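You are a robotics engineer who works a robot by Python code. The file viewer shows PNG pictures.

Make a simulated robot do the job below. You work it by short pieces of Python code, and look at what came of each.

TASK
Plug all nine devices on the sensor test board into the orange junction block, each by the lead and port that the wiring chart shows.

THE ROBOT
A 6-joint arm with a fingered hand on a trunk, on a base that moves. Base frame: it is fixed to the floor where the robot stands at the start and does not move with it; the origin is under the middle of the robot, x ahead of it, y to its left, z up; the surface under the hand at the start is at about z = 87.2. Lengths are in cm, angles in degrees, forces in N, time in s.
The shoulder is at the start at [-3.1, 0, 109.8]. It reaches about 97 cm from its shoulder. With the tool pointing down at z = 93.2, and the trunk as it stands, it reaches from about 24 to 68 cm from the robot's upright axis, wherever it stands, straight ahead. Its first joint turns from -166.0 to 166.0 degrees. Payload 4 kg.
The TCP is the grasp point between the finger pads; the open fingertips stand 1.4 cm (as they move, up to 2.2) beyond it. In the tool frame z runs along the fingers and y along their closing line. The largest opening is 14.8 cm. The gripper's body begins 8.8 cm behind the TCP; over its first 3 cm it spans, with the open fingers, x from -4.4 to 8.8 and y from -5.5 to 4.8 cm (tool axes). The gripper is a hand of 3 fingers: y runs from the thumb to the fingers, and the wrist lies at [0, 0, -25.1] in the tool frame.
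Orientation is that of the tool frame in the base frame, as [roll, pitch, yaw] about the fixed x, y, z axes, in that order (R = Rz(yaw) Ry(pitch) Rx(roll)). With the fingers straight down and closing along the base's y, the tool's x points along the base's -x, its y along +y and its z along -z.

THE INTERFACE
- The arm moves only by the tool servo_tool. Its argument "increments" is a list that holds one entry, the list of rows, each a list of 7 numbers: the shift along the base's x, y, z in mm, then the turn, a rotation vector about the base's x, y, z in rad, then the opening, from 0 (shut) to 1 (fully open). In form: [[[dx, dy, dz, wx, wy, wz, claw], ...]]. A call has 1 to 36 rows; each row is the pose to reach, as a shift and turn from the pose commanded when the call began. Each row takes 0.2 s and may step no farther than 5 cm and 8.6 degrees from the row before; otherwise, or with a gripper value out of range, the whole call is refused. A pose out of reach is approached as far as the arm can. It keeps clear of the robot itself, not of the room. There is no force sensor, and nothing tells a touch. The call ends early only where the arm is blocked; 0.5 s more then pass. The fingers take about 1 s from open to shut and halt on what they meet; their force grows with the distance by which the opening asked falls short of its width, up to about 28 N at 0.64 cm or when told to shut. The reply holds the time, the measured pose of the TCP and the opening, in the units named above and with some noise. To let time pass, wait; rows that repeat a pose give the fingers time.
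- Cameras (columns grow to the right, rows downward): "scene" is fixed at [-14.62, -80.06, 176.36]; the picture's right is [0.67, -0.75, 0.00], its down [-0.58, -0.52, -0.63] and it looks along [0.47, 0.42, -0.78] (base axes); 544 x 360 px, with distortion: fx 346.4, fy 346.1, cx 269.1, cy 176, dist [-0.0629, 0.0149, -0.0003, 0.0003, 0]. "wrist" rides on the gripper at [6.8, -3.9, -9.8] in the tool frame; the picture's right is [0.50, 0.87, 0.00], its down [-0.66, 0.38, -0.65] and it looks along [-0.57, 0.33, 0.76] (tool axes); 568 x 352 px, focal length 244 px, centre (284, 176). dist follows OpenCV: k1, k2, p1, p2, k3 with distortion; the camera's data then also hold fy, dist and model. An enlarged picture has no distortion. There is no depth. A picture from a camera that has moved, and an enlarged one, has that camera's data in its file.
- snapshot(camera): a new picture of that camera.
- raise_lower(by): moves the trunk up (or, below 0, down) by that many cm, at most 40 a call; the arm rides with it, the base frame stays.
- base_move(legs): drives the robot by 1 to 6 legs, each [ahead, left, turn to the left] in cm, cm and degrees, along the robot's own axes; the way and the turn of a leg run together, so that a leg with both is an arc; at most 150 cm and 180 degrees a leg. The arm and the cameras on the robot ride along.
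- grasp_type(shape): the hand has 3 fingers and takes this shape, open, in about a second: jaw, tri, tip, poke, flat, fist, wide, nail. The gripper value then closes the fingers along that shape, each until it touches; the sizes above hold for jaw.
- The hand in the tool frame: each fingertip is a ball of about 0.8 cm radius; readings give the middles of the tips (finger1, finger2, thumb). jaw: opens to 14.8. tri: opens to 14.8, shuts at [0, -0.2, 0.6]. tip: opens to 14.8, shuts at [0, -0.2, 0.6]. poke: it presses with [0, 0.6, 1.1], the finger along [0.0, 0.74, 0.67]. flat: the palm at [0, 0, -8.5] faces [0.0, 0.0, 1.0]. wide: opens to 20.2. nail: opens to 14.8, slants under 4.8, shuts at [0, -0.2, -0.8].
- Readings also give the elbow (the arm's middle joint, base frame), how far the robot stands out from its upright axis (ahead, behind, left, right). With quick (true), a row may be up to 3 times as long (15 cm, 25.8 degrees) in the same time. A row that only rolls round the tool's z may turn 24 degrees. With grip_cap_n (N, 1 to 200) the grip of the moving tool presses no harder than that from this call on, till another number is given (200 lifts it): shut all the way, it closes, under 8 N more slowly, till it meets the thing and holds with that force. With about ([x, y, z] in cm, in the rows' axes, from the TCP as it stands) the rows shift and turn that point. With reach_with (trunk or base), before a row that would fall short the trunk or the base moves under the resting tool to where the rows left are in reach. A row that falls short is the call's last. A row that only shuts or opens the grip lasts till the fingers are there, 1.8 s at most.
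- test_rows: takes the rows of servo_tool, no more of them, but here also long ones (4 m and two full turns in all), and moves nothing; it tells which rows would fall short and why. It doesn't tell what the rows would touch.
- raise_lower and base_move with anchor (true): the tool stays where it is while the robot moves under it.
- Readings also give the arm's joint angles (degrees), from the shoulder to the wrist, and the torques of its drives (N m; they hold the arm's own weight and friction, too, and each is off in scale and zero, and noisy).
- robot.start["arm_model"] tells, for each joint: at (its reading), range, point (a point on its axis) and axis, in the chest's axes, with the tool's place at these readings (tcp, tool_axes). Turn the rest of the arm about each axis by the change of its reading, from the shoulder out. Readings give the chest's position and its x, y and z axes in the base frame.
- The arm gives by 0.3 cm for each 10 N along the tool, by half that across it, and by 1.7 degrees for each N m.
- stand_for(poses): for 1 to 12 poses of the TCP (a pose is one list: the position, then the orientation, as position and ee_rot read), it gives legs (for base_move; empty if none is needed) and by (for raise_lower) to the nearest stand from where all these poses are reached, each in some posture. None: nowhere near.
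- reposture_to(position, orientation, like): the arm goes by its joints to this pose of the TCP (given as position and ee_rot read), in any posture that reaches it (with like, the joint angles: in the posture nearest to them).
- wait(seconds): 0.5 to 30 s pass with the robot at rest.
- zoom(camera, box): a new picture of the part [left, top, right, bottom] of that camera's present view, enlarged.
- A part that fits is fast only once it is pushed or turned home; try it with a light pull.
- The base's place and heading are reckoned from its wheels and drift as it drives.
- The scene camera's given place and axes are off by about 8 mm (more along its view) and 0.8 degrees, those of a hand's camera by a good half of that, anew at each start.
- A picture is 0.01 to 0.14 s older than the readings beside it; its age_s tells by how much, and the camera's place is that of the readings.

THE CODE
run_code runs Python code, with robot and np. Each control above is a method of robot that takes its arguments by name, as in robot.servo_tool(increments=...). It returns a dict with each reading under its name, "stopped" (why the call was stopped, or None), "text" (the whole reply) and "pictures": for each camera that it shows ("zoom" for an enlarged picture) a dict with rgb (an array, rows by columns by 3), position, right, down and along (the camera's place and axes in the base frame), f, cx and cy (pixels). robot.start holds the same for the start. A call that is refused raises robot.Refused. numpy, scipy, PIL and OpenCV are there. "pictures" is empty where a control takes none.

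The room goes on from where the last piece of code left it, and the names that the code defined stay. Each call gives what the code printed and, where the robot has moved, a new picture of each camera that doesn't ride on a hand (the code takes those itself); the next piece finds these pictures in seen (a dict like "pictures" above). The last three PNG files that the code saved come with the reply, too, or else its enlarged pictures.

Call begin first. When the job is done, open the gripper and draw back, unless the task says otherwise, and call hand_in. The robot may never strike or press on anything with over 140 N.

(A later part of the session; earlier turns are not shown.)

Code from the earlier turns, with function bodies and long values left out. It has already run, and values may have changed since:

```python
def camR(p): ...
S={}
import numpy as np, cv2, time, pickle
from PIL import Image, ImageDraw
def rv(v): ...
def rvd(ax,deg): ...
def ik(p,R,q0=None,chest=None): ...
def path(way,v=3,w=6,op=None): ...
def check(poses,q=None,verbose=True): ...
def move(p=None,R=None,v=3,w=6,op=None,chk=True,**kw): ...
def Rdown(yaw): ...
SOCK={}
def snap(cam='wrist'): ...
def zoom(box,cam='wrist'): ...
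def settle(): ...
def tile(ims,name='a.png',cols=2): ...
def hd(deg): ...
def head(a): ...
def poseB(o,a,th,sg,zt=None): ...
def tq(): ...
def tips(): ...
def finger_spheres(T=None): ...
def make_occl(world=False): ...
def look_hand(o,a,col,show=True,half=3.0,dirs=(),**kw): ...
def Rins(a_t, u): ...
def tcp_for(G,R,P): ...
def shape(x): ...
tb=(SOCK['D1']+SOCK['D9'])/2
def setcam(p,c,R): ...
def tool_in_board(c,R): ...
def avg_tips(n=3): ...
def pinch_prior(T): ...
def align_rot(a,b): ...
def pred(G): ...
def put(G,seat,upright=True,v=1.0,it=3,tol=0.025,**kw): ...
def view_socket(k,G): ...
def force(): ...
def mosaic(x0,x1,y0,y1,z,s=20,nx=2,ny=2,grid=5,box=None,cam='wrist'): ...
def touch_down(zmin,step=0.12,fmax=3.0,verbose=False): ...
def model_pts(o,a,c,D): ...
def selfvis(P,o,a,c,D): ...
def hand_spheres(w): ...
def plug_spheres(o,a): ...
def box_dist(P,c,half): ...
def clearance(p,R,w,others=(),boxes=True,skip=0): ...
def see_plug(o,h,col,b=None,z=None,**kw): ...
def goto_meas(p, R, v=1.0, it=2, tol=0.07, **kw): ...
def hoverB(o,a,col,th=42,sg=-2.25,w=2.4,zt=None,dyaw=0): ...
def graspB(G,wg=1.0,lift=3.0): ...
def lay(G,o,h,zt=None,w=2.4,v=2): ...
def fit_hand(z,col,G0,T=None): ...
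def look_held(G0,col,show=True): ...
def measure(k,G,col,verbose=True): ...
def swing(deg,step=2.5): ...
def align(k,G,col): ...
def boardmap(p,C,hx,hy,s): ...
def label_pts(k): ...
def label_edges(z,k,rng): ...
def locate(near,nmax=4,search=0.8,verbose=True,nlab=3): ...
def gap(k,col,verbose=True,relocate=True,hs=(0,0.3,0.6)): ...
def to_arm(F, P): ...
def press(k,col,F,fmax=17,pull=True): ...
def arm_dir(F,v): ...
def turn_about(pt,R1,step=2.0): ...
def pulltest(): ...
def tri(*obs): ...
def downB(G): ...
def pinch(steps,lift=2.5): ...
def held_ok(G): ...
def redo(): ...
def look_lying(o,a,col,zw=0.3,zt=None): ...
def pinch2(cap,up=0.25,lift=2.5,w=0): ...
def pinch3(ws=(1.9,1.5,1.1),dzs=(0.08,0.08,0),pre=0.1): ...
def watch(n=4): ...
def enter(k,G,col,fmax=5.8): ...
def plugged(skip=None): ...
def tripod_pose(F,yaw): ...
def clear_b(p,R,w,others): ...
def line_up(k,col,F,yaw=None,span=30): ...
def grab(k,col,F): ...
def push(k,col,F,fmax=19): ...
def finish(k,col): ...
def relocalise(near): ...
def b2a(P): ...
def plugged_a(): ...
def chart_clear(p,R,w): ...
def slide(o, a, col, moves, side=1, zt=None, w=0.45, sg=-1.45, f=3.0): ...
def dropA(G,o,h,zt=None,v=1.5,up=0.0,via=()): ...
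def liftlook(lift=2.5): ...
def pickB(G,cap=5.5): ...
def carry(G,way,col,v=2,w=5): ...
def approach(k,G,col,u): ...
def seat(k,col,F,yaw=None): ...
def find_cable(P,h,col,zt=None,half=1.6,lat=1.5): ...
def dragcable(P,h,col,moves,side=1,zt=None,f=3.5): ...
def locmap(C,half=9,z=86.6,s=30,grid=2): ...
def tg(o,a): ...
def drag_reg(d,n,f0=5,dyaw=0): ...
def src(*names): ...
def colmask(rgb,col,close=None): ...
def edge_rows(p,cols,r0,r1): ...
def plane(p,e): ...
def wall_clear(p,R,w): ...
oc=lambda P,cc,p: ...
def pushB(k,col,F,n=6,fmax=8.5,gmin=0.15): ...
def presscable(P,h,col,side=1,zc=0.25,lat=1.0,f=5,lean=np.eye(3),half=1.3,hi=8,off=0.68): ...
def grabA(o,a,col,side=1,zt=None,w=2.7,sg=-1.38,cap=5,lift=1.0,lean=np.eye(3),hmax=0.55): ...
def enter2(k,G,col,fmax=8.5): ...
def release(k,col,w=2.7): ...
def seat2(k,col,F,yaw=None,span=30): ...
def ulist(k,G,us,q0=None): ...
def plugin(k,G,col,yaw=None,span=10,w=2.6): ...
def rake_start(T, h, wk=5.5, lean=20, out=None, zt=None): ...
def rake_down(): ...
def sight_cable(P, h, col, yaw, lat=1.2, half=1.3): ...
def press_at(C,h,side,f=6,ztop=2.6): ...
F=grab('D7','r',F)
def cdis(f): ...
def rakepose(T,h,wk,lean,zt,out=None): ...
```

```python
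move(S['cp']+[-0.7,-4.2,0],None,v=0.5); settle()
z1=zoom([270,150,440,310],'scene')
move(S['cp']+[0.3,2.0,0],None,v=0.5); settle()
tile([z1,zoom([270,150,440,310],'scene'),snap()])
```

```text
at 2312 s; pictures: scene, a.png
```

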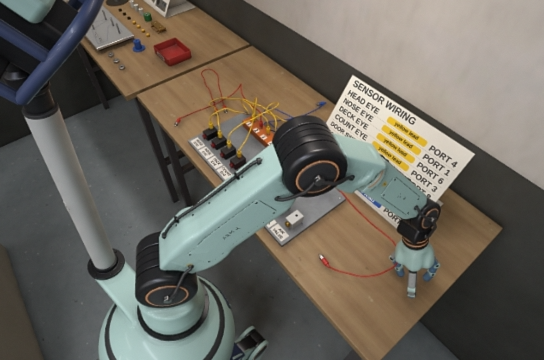

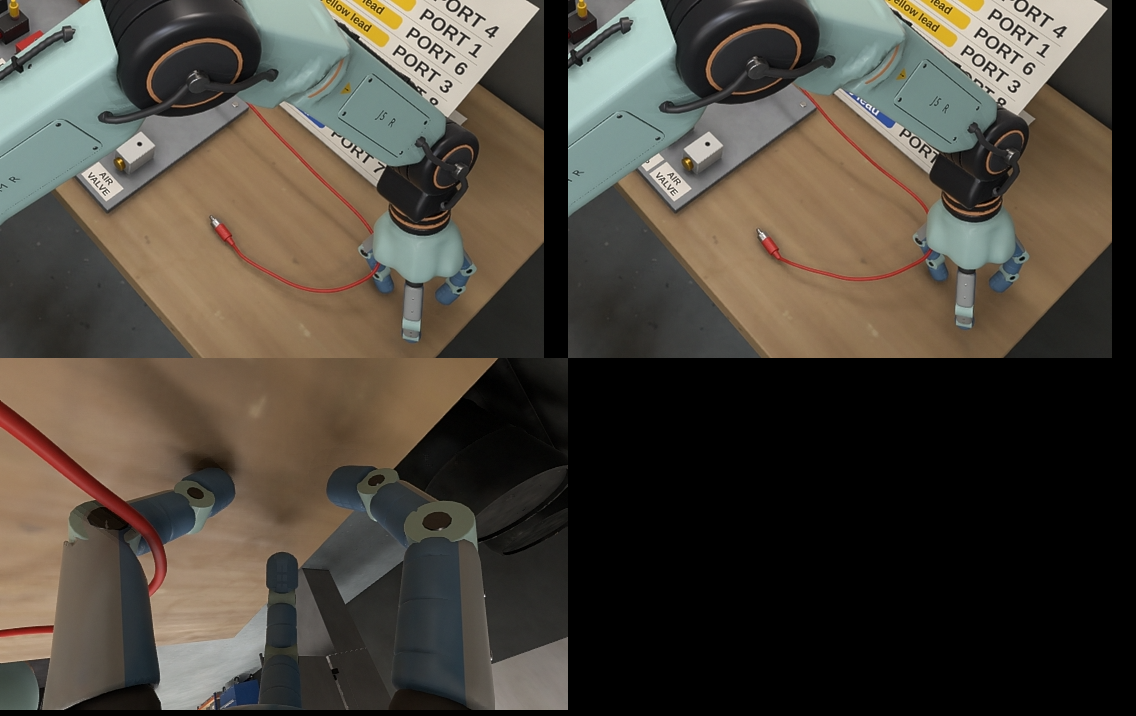

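```python
ims=[]
for i in range(3):
    T=S['cR']@tips()[2]
    Rn=rvd(hd(-190),-5)@S['cR']
    move(S['cp']+T-Rn@tips()[2]+[0.5,1.0,0],Rn,v=0.4,w=2); settle()
    ims.append(zoom([290,190,450,320],'scene'))
    print(np.round(S['p']+tips()@S['R'].T,1))
tile(ims+[snap()])
```

```text
[[ 38.9 -87.6  88.3]
 [ 32.8 -86.6  88.3]
 [ 36.7 -82.   87. ]]
[[ 39.4 -86.6  87.9]
 [ 33.2 -85.6  87.9]
 [ 37.1 -81.   87. ]]
[[ 39.9 -85.7  87.6]
 [ 33.8 -84.7  87.6]
 [ 37.7 -80.   87.1]]
at 2317 s; pictures: scene, a.png
```

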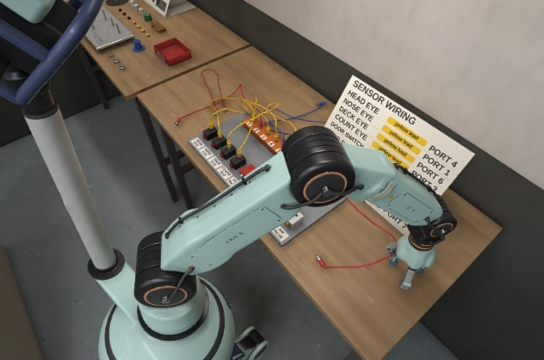

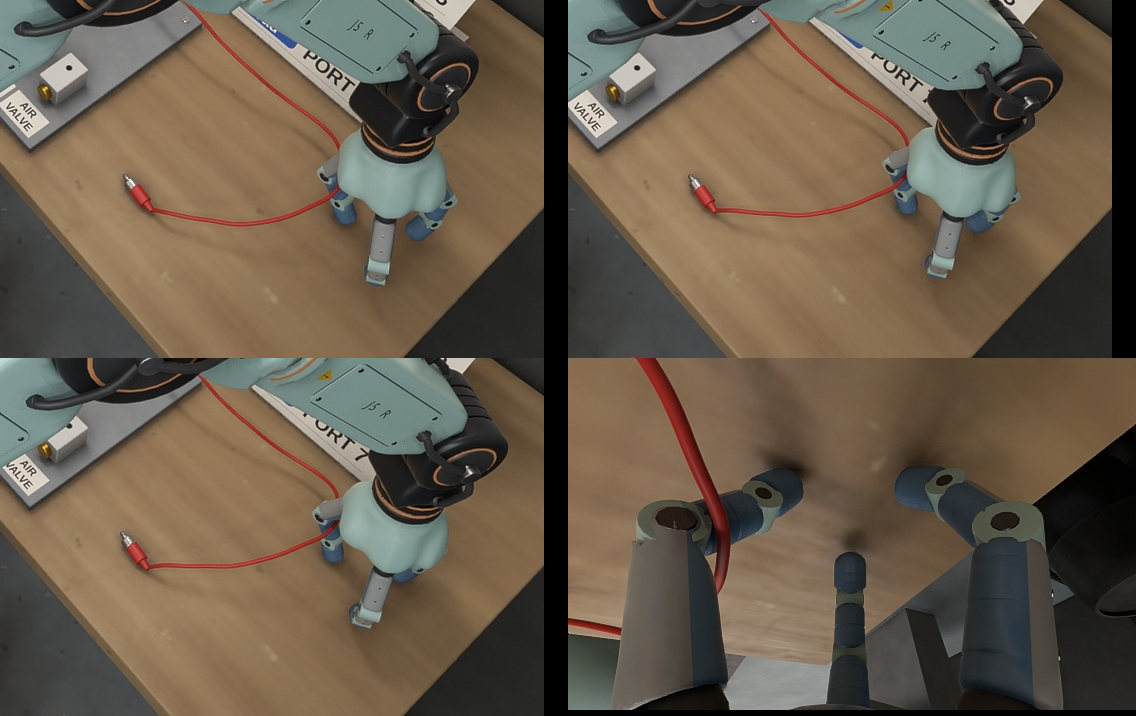

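```python
ims=[]
move(S['cp']+[-0.3,-2.2,0.6],None,v=0.4,op=13); settle(); ims.append(zoom([290,190,450,320],'scene'))
move(S['cp']+[0,0,3],None,v=0.5); settle(); ims.append(zoom([290,190,450,320],'scene'))
move(S['cp']+[0,0.5,3],None,v=0.5); settle(); ims.append(zoom([290,190,450,320],'scene'))
print(chart_clear(S['p'],S['R'],13))
tile(ims+[snap()])
```

```text
6.3
at 2323 s; pictures: scene, a.png
```

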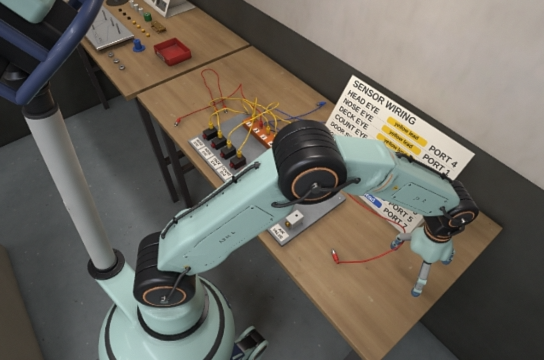

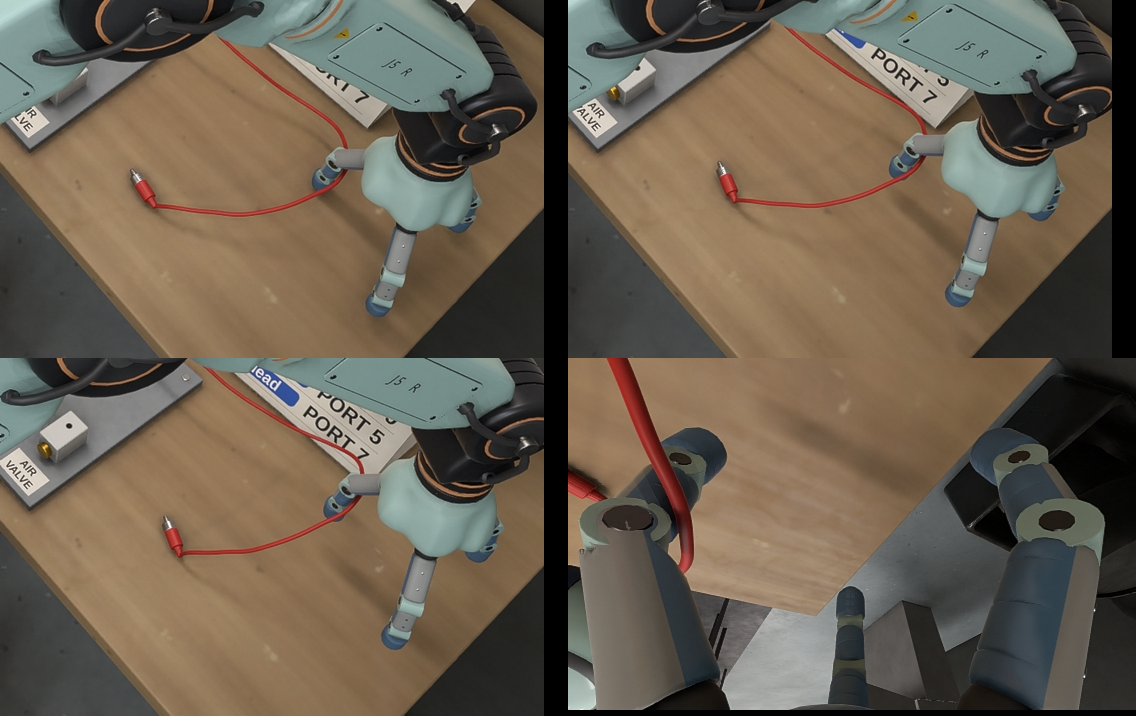

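```python
ims=[]
move(S['cp']+[0,0,-6.3],None,v=0.6); settle(); ims.append(zoom([290,190,450,320],'scene'))
move(S['cp']+[-1.5,3,0],None,v=0.5); settle(); ims.append(zoom([290,190,450,320],'scene'))
move(S['cp']+[-1.5,3,0],None,v=0.5); settle(); ims.append(zoom([290,190,450,320],'scene'))
print(np.round(S['p']+tips()@S['R'].T,1))
tile(ims+[snap()])
```

```text
[[ 39.4 -83.8  88. ]
 [ 27.  -81.7  88. ]
 [ 35.  -72.   87. ]]
at 2331 s; pictures: scene, a.png
```

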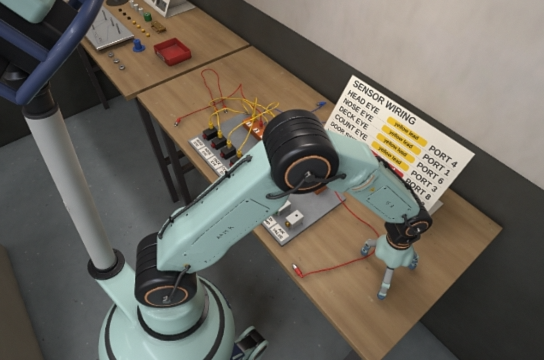

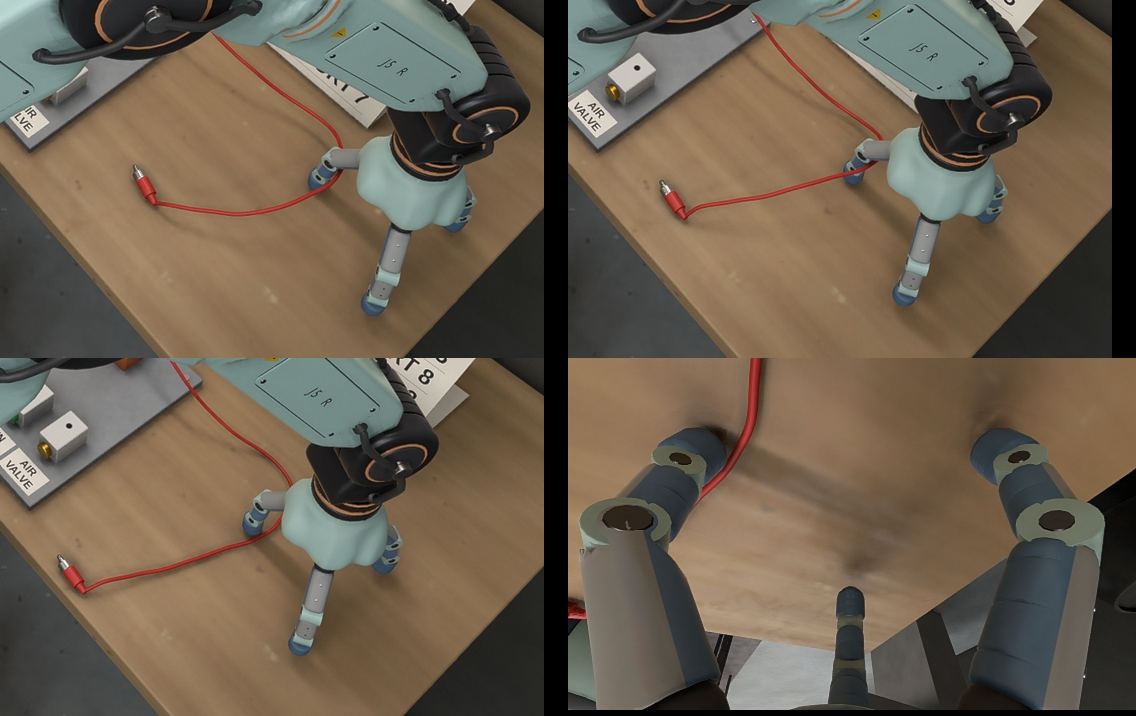

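```python
m=mosaic(10,56,-92,-46,86.5,s=18,nx=1,ny=1,cam='scene'); m.save('a.png')
```

```text
at 2331 s; pictures: a.png
```

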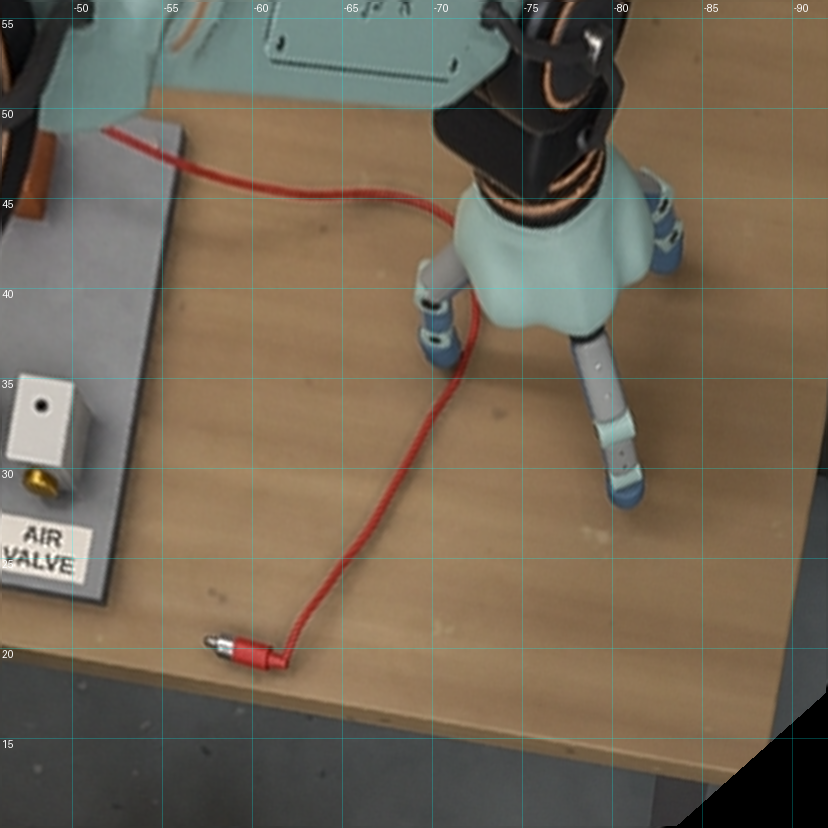

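```python
print(chart_clear(S['p']+[6.5,-5,0],S['R'],13), chart_clear(S['p']+[4,-6,0],S['R'],13))
S['tq0']=tq(); print(touch_down(S['p'][2]-0.7,step=0.12,fmax=2.5),S['p'])
drag_reg([4,-5],8,f0=2.5)
m=mosaic(10,56,-92,-46,86.5,s=14,nx=1,ny=1,cam='scene'); tile([m,snap()])
```

```text
1.5 3.87
True [ 33.79 -79.05  87.94]
drag [ 37.78 -83.96  87.9 ] [-0.6  2.5  1.6]
at 2338 s; pictures: scene, a.png
```

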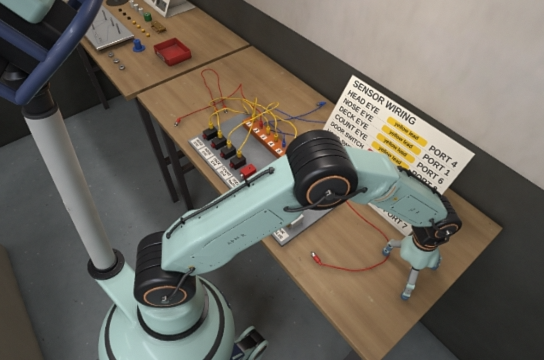

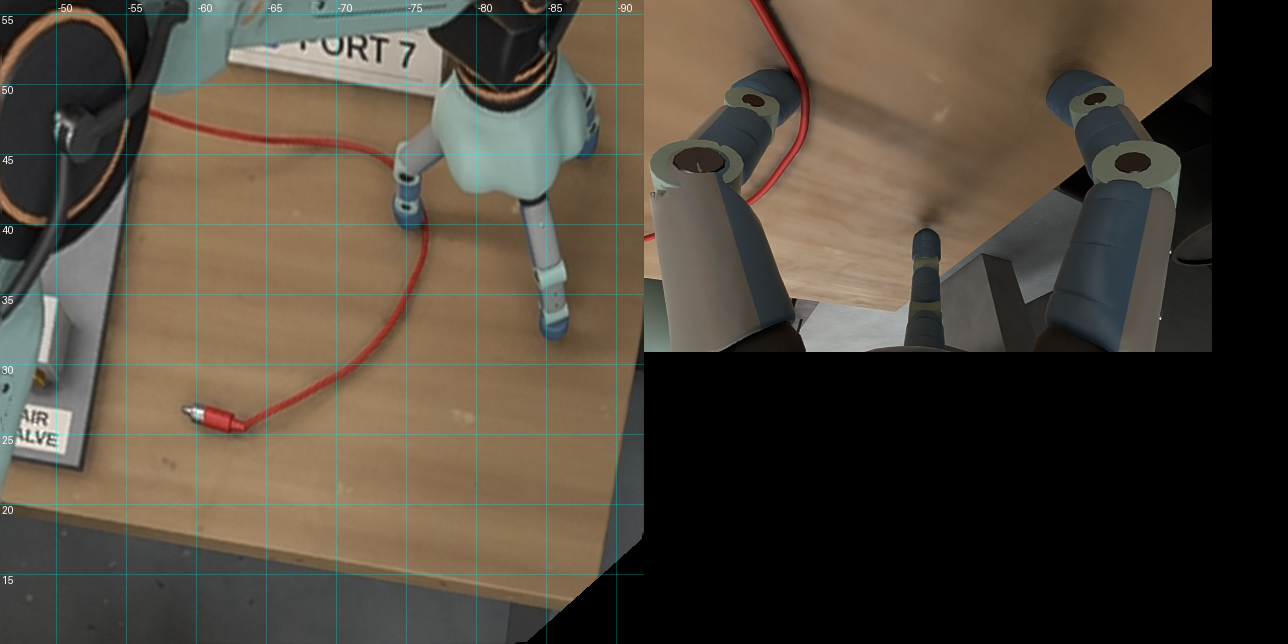

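```python
drag_reg([0,-3.5],6,f0=2.5)
robot.wait(seconds=6)
ims=[mosaic(14,54,-88,-48,86.5,s=13,nx=1,ny=1,cam='scene')]
for i in range(3):
    drag_reg([-0.4,0.9],2,f0=1.5); settle(); ims.append(mosaic(14,54,-88,-48,86.5,s=13,nx=1,ny=1,cam='scene'))
tile(ims+[snap()])
```

```text
drag [ 37.93 -87.61  87.86] [0.3 4.  1.6]
drag [ 37.52 -86.85  87.97] [ 1.5 -2.5  1.8]
drag [ 37.16 -85.8   87.86] [ 0.8 -0.9  2.5]
drag [ 36.6  -84.93  87.95] [ 2.  -2.1  2.7]
at 2354 s; pictures: scene, a.png
```

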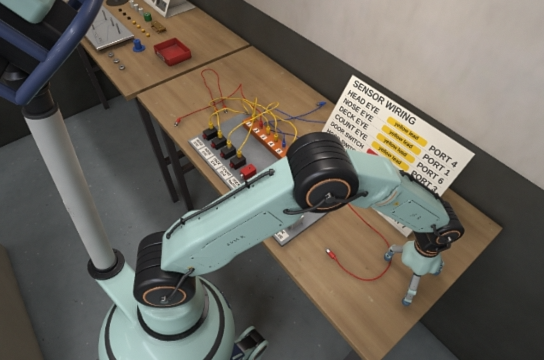

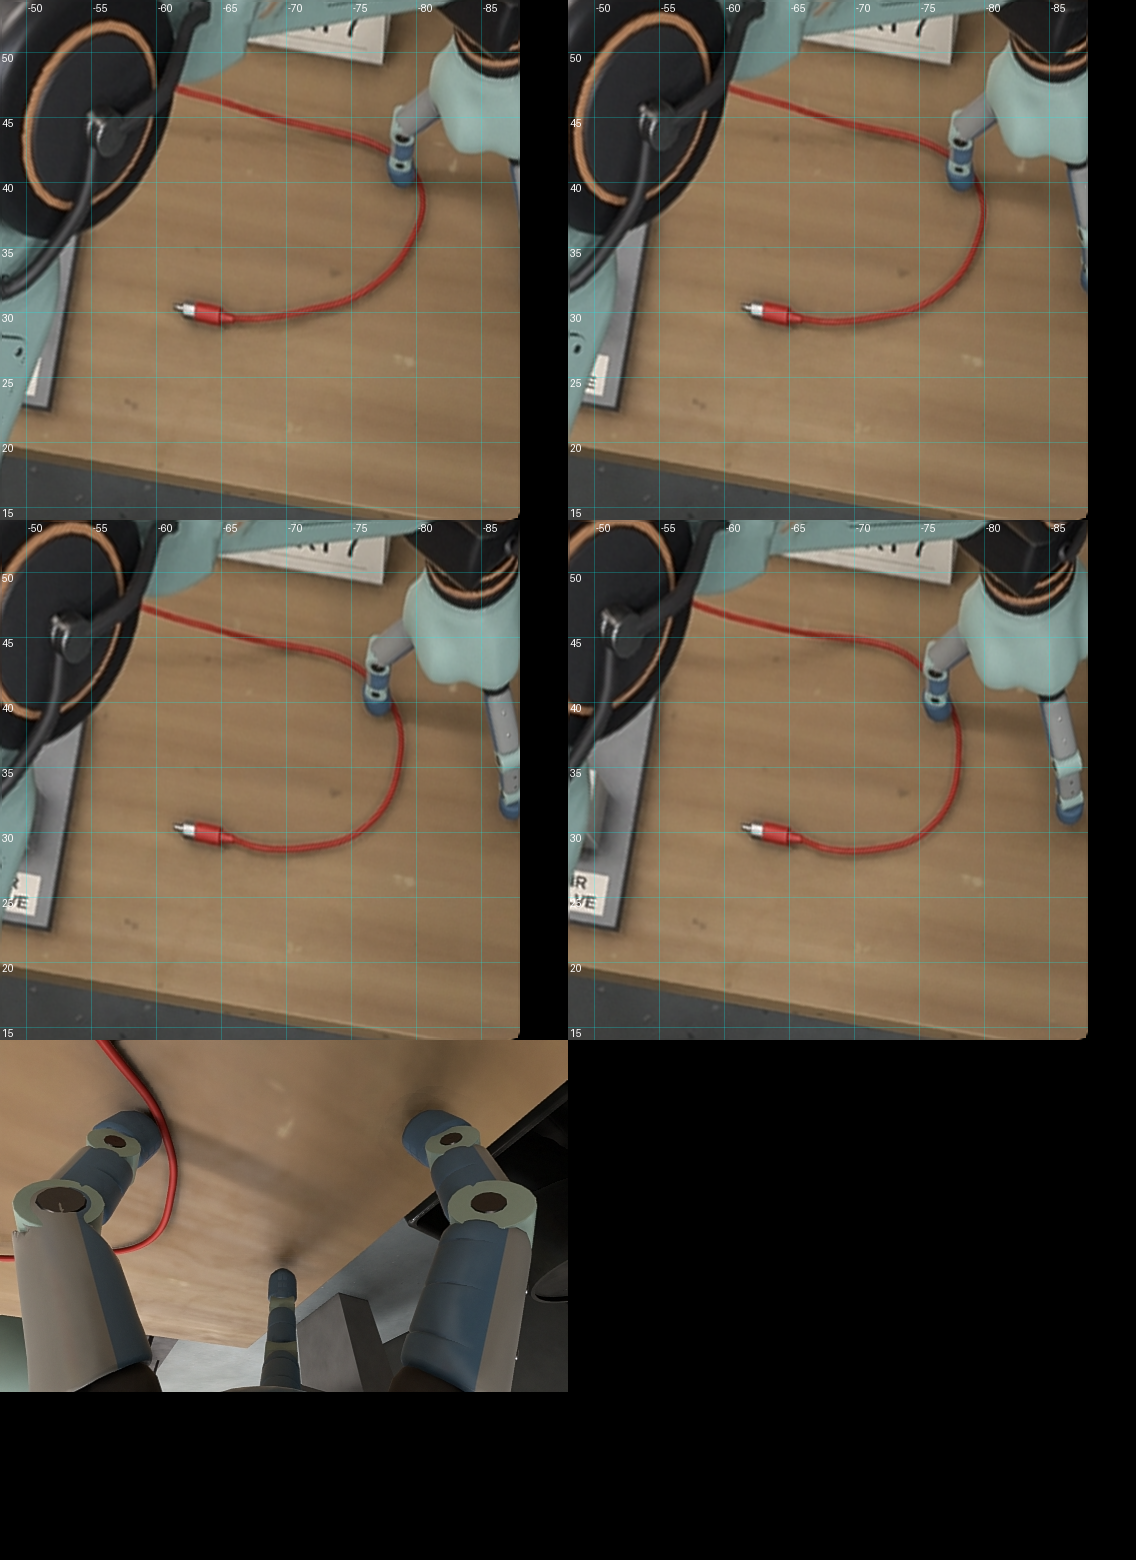

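```python
ims=[]
for i in range(2):
    drag_reg([-0.5,1.2],2,f0=1.5); settle(); ims.append(mosaic(14,54,-88,-48,86.5,s=11,nx=1,ny=1,cam='scene'))
ims.append(snap())
move(S['cp']+[-0.3,0.8,2.5],None,v=0.6); settle(); ims.append(mosaic(14,54,-88,-48,86.5,s=11,nx=1,ny=1,cam='scene'))
tile(ims)
```

```text
drag [ 36.32 -83.8   87.96] [ 0.  -1.8  2.6]
drag [ 35.7  -82.51  87.99] [ 2.5 -1.6  2.6]
at 2359 s; pictures: scene, a.png
```

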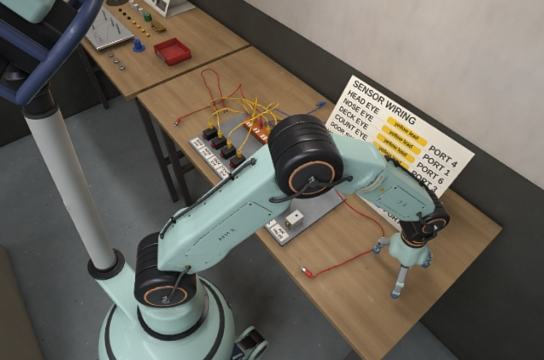

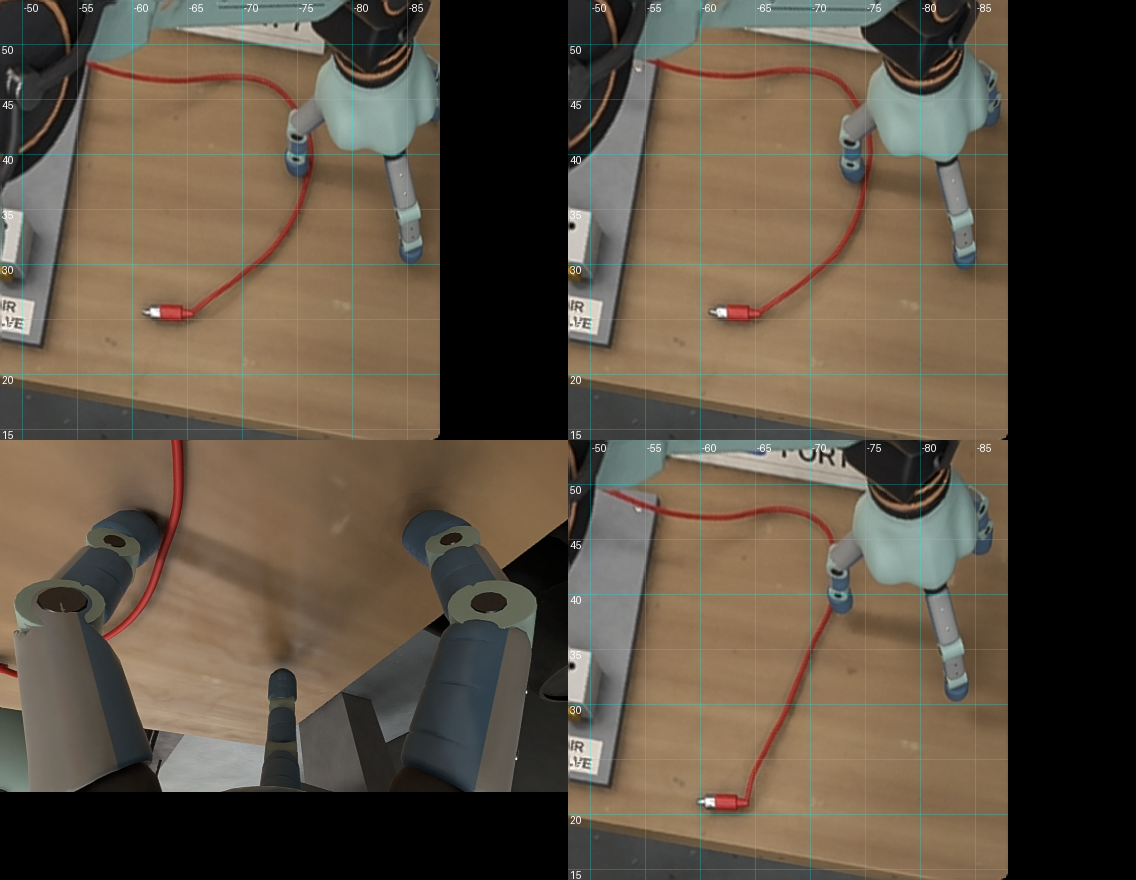

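```python
move(S['cp']+[-2,0,12],None,v=1.5)
move([24,-68,101],Rdown(-100),v=1.5,op=10); settle()
Image.fromarray(snap()['rgb']).save('b.png')
m=mosaic(12,36,-76,-52,86.6,s=25,nx=1,ny=1,grid=2); m.save('a.png')
```

```text
at 2365 s; pictures: scene, b.png, a.png
```

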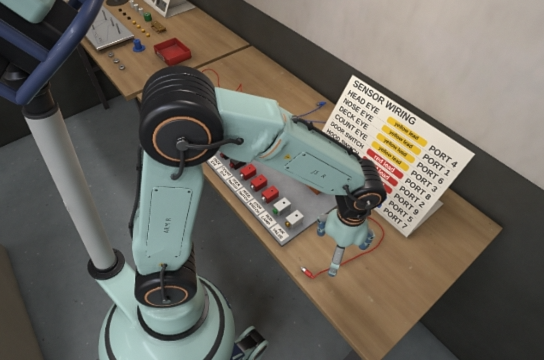

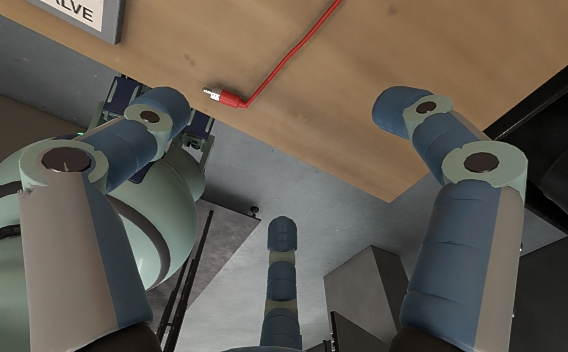

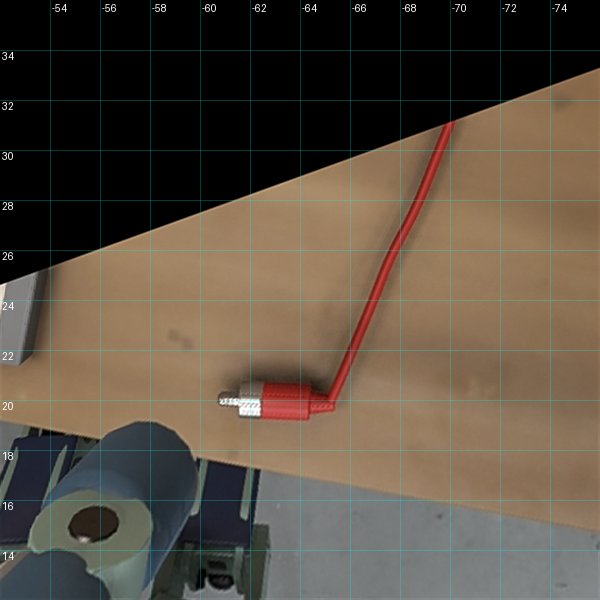

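```python
P=see_plug([20,-61.6],89,'r'); o,a=P['o'],P['a']
p,R=poseB(o,a,39,-2.15); print(np.round(p,1), head(R[:,1]), S['r'].get('joints') if 'joints' in S['r'] else [k for k in S['r']])
print(check(path([(p+[0,0,11],R),(p,R)])) if False else '')
q,e=ik(p,R,[-30,20,0,110,50,50,100]); print(np.round(q),e)
```

```text
plug [ 20.06 -61.68  86.67] head 87.6 inl 103 117
[ 20.  -63.8  87.8] -92.43962126269268 ['stopped', 'text', 'clock', 'position', 'ee_rot', 'grip_width', 'shape', 'fingertips', 'joint angles', 'joint torques', 'elbow', 'trunk travel left (down, up)', 'robot x, y, heading', 'stands out', 'chest position', 'chest axes', 'pictures']

[ 53.  39.   0. 112.  36.  74.  10.] 8.934362573662473e-13
at 2365 s; pictures: 5420_zoom.png
```

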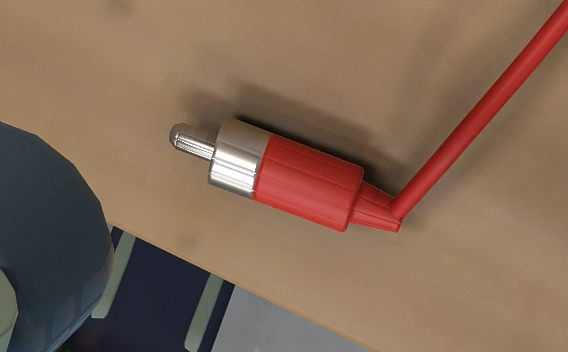

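```python
move(p+[0,0,11],R,op=3,v=1.5)
print(S['r']['joint angles'])
G=hoverB(o,a,'r',th=39,sg=-2.15)
tile([G['im'],snap()])
```

```text
[55.3, 25.6, 0.0, 112.6, 33.4, 85.2, 16.3]
lying [ 19.96 -61.45  86.68] head 88.0 az -0.0 inl 59 62
at 2370 s; pictures: scene, a.png
```

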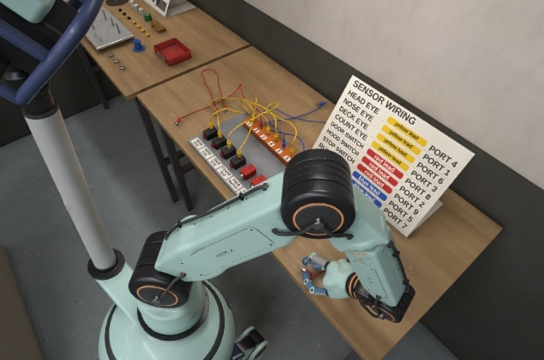

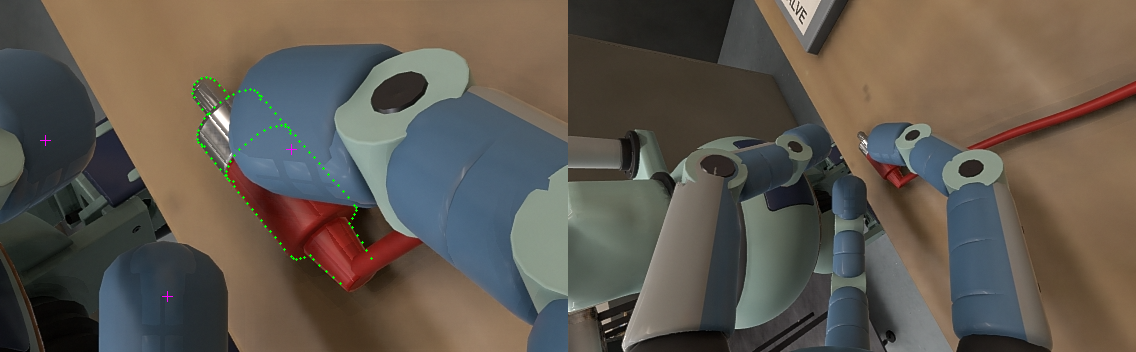

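```python
G=pickB(G)
tile([G['im0'],G['im'],G['b']])
```

```text
lying [ 19.8  -61.19  86.73] head 87.8 az -0.0 inl 80 89
touch True rel [ 0.14  0.17 -0.18] dz -0.02 [-0.6 -2.4  4.6]
pinch 1.35 [ 1.28  0.56  0.62 -1.34  0.73  0.55  0.03 -1.06  0.5 ]
   up 1.15 [ 1.32  0.7   0.62 -1.3   0.78  0.61 -0.03 -1.32  0.57]
inl 60 67 spread 0.0 plug o [ 0.383 -0.355  2.338] a [ 0.179 -0.609  0.773] tilt 39.4 | tips s [-1.802 -2.328 -0.852] dist [1.302 1.298 1.871]
   held: s -2.06 off 0.21 colour 1.00
at 2382 s; pictures: scene, a.png
```

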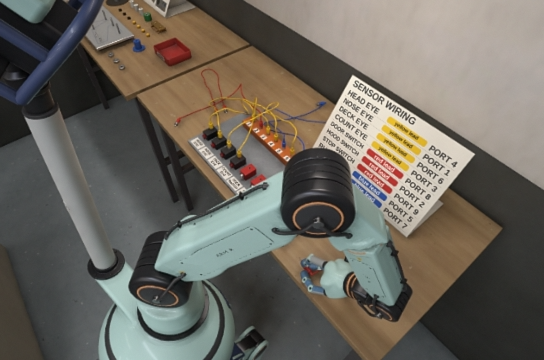

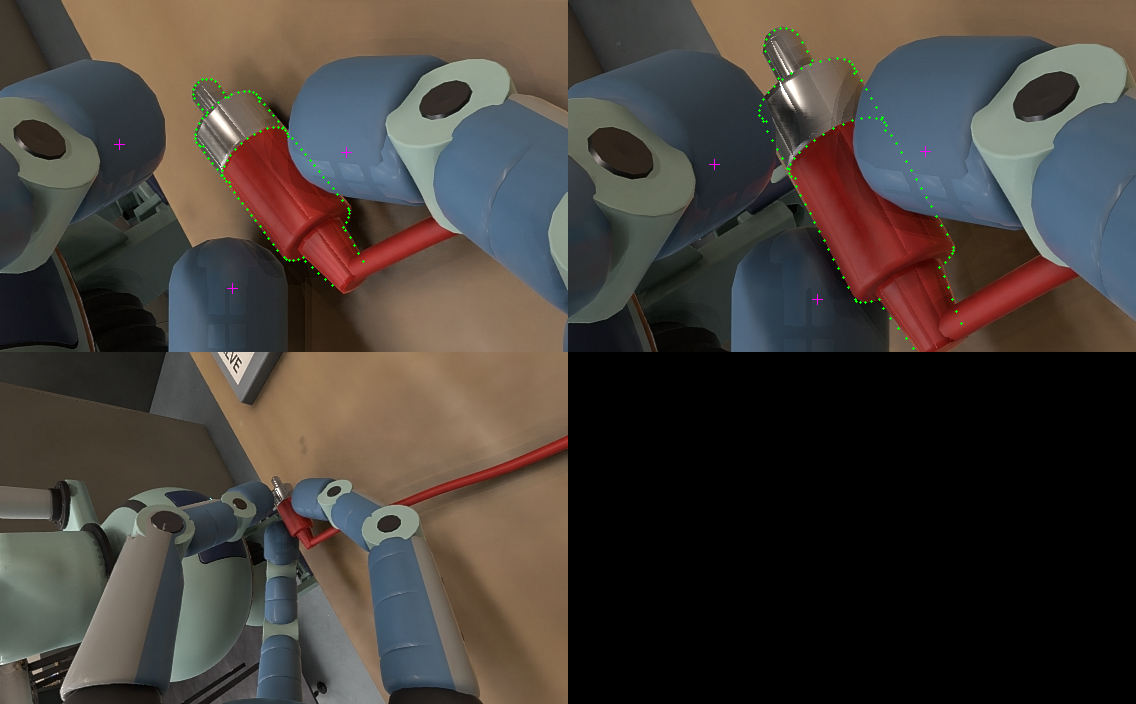

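```python
ulist('D7',G,[50,70,85,100,115]); src('go'); src('tcp_for'); src('move')
```

```text
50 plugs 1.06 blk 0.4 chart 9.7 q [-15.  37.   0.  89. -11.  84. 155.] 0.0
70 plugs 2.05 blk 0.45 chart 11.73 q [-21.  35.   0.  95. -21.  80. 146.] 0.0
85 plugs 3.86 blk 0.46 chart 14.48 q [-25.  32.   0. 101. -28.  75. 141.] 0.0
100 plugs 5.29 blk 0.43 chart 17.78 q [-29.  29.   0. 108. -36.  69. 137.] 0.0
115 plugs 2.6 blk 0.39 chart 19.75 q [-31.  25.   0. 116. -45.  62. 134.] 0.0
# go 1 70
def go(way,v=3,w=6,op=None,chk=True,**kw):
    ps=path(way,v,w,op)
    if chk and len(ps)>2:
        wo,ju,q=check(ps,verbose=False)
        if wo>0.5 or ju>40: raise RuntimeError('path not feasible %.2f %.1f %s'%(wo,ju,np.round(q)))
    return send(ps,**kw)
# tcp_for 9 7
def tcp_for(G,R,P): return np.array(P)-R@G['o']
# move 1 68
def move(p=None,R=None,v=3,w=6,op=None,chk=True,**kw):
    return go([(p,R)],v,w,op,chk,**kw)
at 2382 s; pictures: none, as the robot has not moved
```

```python
from scipy.spatial.transform import Rotation as Rot
def slerp(R0,R1,t): return Rot.from_rotvec(t*Rot.from_matrix(R1@R0.T).as_rotvec()).as_matrix()@R0
u=88; R0=S['cR'].copy(); R1=Rins(G['a'],u); D=b2a(SOCK['D7'])
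way=[(tcp_for(G,slerp(R0,R1,t),P_),slerp(R0,R1,t)) for P_,t in[((24,-55,93.5),0.35),((30,-46,96),0.8),(D+[0.8,4.5,5.5],1)]]
G=carry(G,way,'r')
tile([G['im'],G['b'],zoom([250,150,420,290],'scene')])
```

```text
tilt 40 60 64   held: s -2.04 off 0.12 colour 1.00
  tilt 40 60 62   held: s -2.03 off 0.22 colour 1.00
  tilt 40 64 64   held: s -2.03 off 0.22 colour 1.00
at 2390 s; pictures: scene, a.png
```

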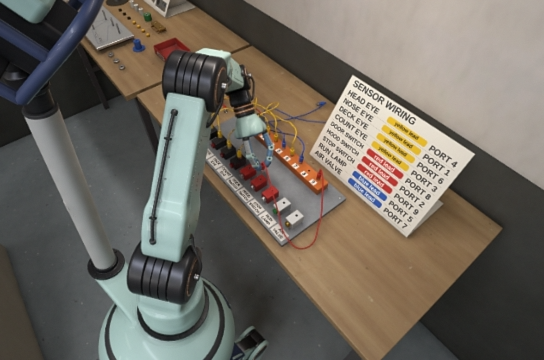

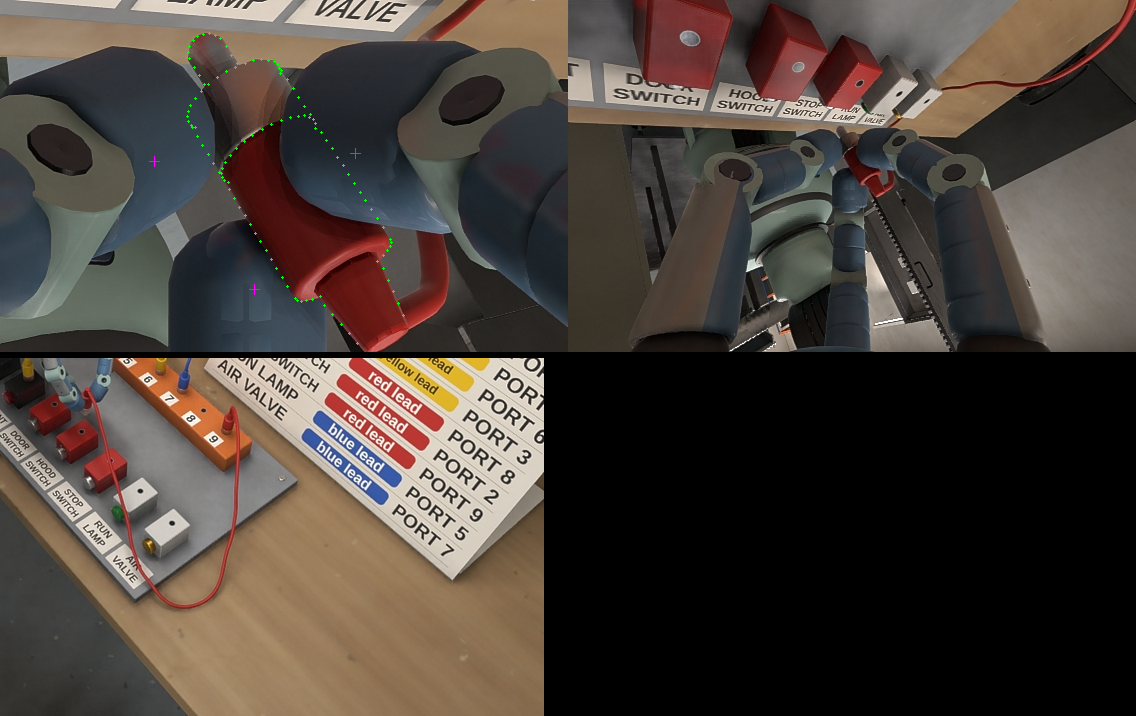

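```python
G=approach('D7',G,'r',u)
F=enter2('D7',G,'r',fmax=9.5)
print(F['ok'],F['gap'],F['a'])
```

```text
rings ['D7', 'D8', 'D6'] labels ['D7', 'D8', 'D6'] 45 rot [-0.08 -0.03 -0.06] shift [0.01 0.02 0.02] res 0.5
inl 60 62 spread 0.0 plug o [ 0.226 -0.46   2.329] a [ 0.098 -0.646  0.757] tilt 40.8 | tips s [-1.914 -2.228 -0.8  ] dist [1.194 1.214 1.805]
  seat [-0.043 -0.066  2.867] tip [-0.062 -0.055  2.117] axis [-0.025  0.014 -1.   ]
rings ['D7', 'D8', 'D6'] labels ['D7', 'D6', 'D9'] 23 rot [-0.15 -0.1  -0.01] shift [-0.08  0.01  0.03] res 0.5
inl 59 63 spread 0.0 plug o [ 0.258 -0.448  2.337] a [ 0.113 -0.646  0.755] tilt 41.0 | tips s [-1.898 -2.246 -0.803] dist [1.194 1.216 1.822]
  seat [-0.023  0.006  2.079] tip [-0.012  0.006  1.329] axis [ 0.014 -0.001 -1.   ]
rings ['D7', 'D8', 'D6'] labels ['D6'] 14 rot [-0.03 -0.06 -0.09] shift [-0.04  0.02  0.07] res 0.3
inl 62 63 spread 0.0 plug o [ 0.188 -0.46   2.28 ] a [ 0.081 -0.643  0.762] tilt 40.4 | tips s [-1.895 -2.168 -0.768] dist [1.188 1.205 1.767]
  seat [-0.017  0.038  1.486] tip [-0.031  0.035  0.736] axis [-0.019 -0.004 -1.   ]
   held: s -2.03 off 0.24 colour 1.00
start [0.05 0.05] 1.28
   [-0.   -0.02] 0.74 [-0.3 -0.3  2.1]
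   [0.01 0.01] 0.75 [ 0.5 -0.4  2.5]
   [-0.01 -0.09] 0.6 [ 0.3 -0.4  4.1]
   [-0.19  0.13] 0.45 [-0.1 -0.   5.1]
   [-0.06  0.08] 0.46 [-0.8  0.2  7.5]
Traceback (most recent call last):
  File "code279", line 2, in <module>
    F=enter2('D7',G,'r',fmax=9.5)
  File "code183", line 2, in enter2
    ok=enter(k,G,col); F=gap(k,col,hs=(0.3,0.5,0.7)); F['ok']=ok and F['gap']<0.75 and np.hypot(*(F['o']-SOCK[k])[:2])<0.2
                         ~~~^^^^^^^^^^^^^^^^^^^^^^^^
RuntimeError: no landmarks
at 2402 s; pictures: scene, 5497_zoom.png, 5509_zoom.png, 5510_zoom.png
```

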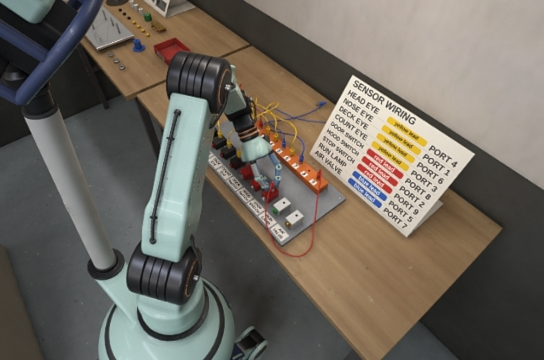

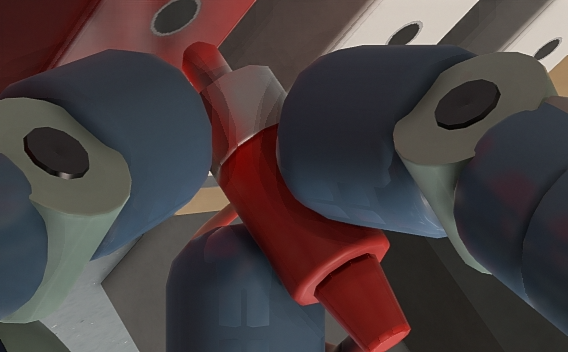

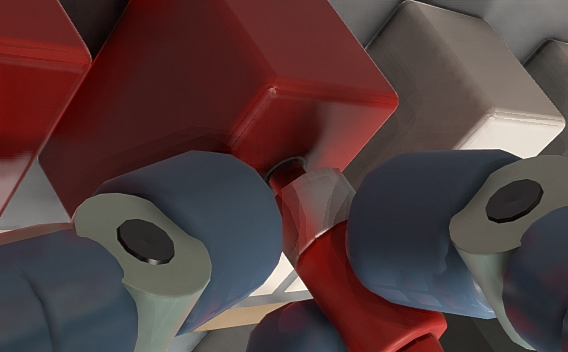

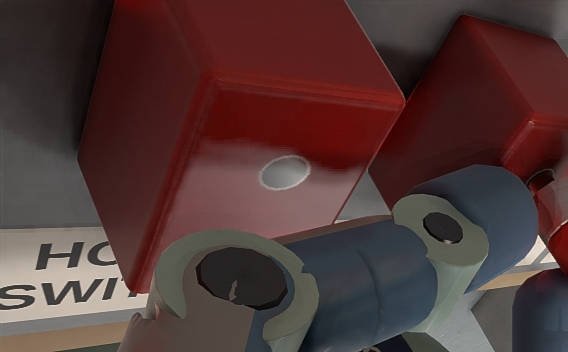

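```python
src('locate'); src('tool_in_board'); src('arm_dir'); src('to_arm'); src('pred')
```

```text
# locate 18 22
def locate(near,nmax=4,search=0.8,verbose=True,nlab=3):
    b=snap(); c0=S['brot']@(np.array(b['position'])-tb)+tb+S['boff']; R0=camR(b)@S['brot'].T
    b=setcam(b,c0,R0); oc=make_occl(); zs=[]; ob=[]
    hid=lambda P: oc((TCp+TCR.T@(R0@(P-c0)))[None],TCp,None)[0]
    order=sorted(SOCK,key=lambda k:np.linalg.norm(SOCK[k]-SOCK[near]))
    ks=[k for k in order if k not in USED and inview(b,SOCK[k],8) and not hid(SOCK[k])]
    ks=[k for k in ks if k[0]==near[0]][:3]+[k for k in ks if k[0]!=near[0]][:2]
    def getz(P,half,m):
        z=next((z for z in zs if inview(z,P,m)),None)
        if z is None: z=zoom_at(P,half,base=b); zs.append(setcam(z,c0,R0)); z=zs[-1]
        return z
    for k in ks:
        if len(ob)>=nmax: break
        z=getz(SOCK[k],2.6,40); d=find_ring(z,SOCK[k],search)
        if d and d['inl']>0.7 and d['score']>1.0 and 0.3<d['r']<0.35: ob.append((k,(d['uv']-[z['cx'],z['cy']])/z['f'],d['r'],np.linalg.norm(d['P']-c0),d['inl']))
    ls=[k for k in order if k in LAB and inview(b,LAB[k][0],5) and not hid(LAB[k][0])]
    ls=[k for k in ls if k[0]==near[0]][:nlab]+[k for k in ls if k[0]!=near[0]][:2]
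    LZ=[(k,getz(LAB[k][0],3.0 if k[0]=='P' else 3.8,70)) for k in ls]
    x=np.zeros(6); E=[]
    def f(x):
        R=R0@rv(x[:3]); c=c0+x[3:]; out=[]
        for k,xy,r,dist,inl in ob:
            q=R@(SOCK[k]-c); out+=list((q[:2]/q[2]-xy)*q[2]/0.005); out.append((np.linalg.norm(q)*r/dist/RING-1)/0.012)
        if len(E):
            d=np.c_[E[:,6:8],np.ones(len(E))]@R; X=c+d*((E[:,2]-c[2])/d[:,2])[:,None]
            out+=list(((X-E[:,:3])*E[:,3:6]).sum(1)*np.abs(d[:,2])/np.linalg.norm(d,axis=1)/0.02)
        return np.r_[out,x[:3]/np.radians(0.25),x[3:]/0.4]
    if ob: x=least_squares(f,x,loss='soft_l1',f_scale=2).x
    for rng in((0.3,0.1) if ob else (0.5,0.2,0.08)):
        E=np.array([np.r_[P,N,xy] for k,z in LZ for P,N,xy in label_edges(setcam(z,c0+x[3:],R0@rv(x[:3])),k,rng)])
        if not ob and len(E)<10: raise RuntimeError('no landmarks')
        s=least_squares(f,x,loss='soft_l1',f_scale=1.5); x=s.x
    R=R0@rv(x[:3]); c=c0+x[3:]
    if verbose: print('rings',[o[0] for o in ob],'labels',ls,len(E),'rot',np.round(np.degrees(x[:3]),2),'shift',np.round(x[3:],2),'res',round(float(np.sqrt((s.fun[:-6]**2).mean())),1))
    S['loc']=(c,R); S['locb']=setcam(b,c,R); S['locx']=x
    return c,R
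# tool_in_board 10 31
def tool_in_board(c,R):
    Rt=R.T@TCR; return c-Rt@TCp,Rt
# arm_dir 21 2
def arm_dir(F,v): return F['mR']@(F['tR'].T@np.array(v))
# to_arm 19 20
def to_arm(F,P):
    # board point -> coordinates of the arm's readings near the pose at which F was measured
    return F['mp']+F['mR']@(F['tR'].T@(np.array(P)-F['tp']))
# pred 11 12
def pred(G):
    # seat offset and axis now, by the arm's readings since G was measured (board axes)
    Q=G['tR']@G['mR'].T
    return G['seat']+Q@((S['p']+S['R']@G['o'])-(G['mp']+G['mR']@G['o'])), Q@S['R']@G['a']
at 2402 s; pictures: none, as the robot has not moved
```

```python
_locate0=locate
def locate(near,**kw):
    try: return _locate0(near,**kw)
    except RuntimeError:
        b=snap(); c0=S['brot']@(np.array(b['position'])-tb)+tb+S['boff']; R0=camR(b)@S['brot'].T; x=S['locx']
        R=R0@rv(x[:3]); c=c0+x[3:]; S['loc']=(c,R); S['locb']=setcam(b,c,R); print('(no landmarks: last fit kept)'); return c,R
F=gap('D7','r',hs=(0.3,0.5,0.7)); print(force(), S['r']['grip_width'], tips())
tile([F['im'],F['z']])
```

```text
(no landmarks: last fit kept)
gap D7 [ 0.02 -0.01  0.59] axis [-0.02  0.01 -1.  ] inl 53 55 [(0.59, 52), (0.59, 53), (0.59, 53), (0.69, 26)]
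[-0.795  0.23   7.484] 1.09 [[ 1.26  0.78  0.56]
 [-1.07  0.65  0.61]
 [-0.03 -1.32  0.57]]
at 2402 s; pictures: a.png
```

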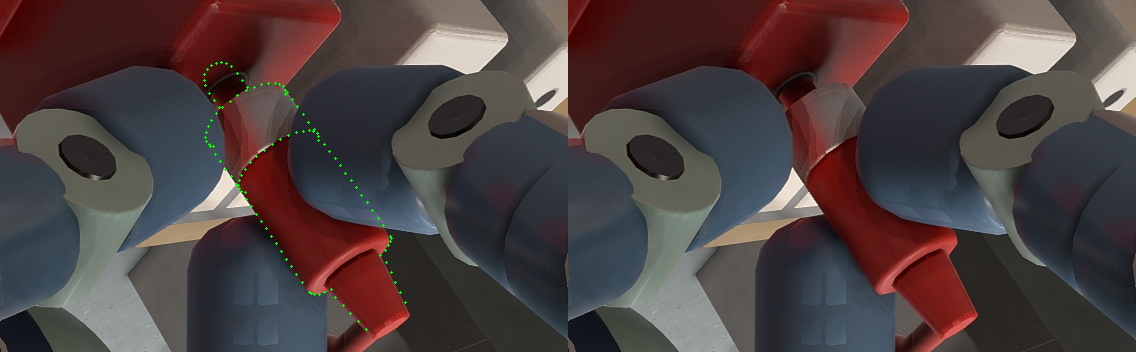

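```python
F=pushB('D7','r',F,n=5,fmax=11.5,gmin=0.3)
tile([F['im'],F['z']])
```

```text
(no landmarks: last fit kept)
[-0.1  0.4  9.4] gap 0.37 [0.   0.07] 42 tipz [2.28 2.42 1.07] s 1.98 w 1.12
(no landmarks: last fit kept)
[ 0.2 -0.5 10.4] gap 0.34 [-0.01  0.01] 43 tipz [2.21 2.47 1.  ] s 2.00 w 1.12
(no landmarks: last fit kept)
[ 0.8 -0.3 11.8] gap 0.34 [-0.01 -0.01] 44 tipz [2.2  2.42 0.95] s 1.97 w 1.13
at 2403 s; pictures: scene, a.png
```

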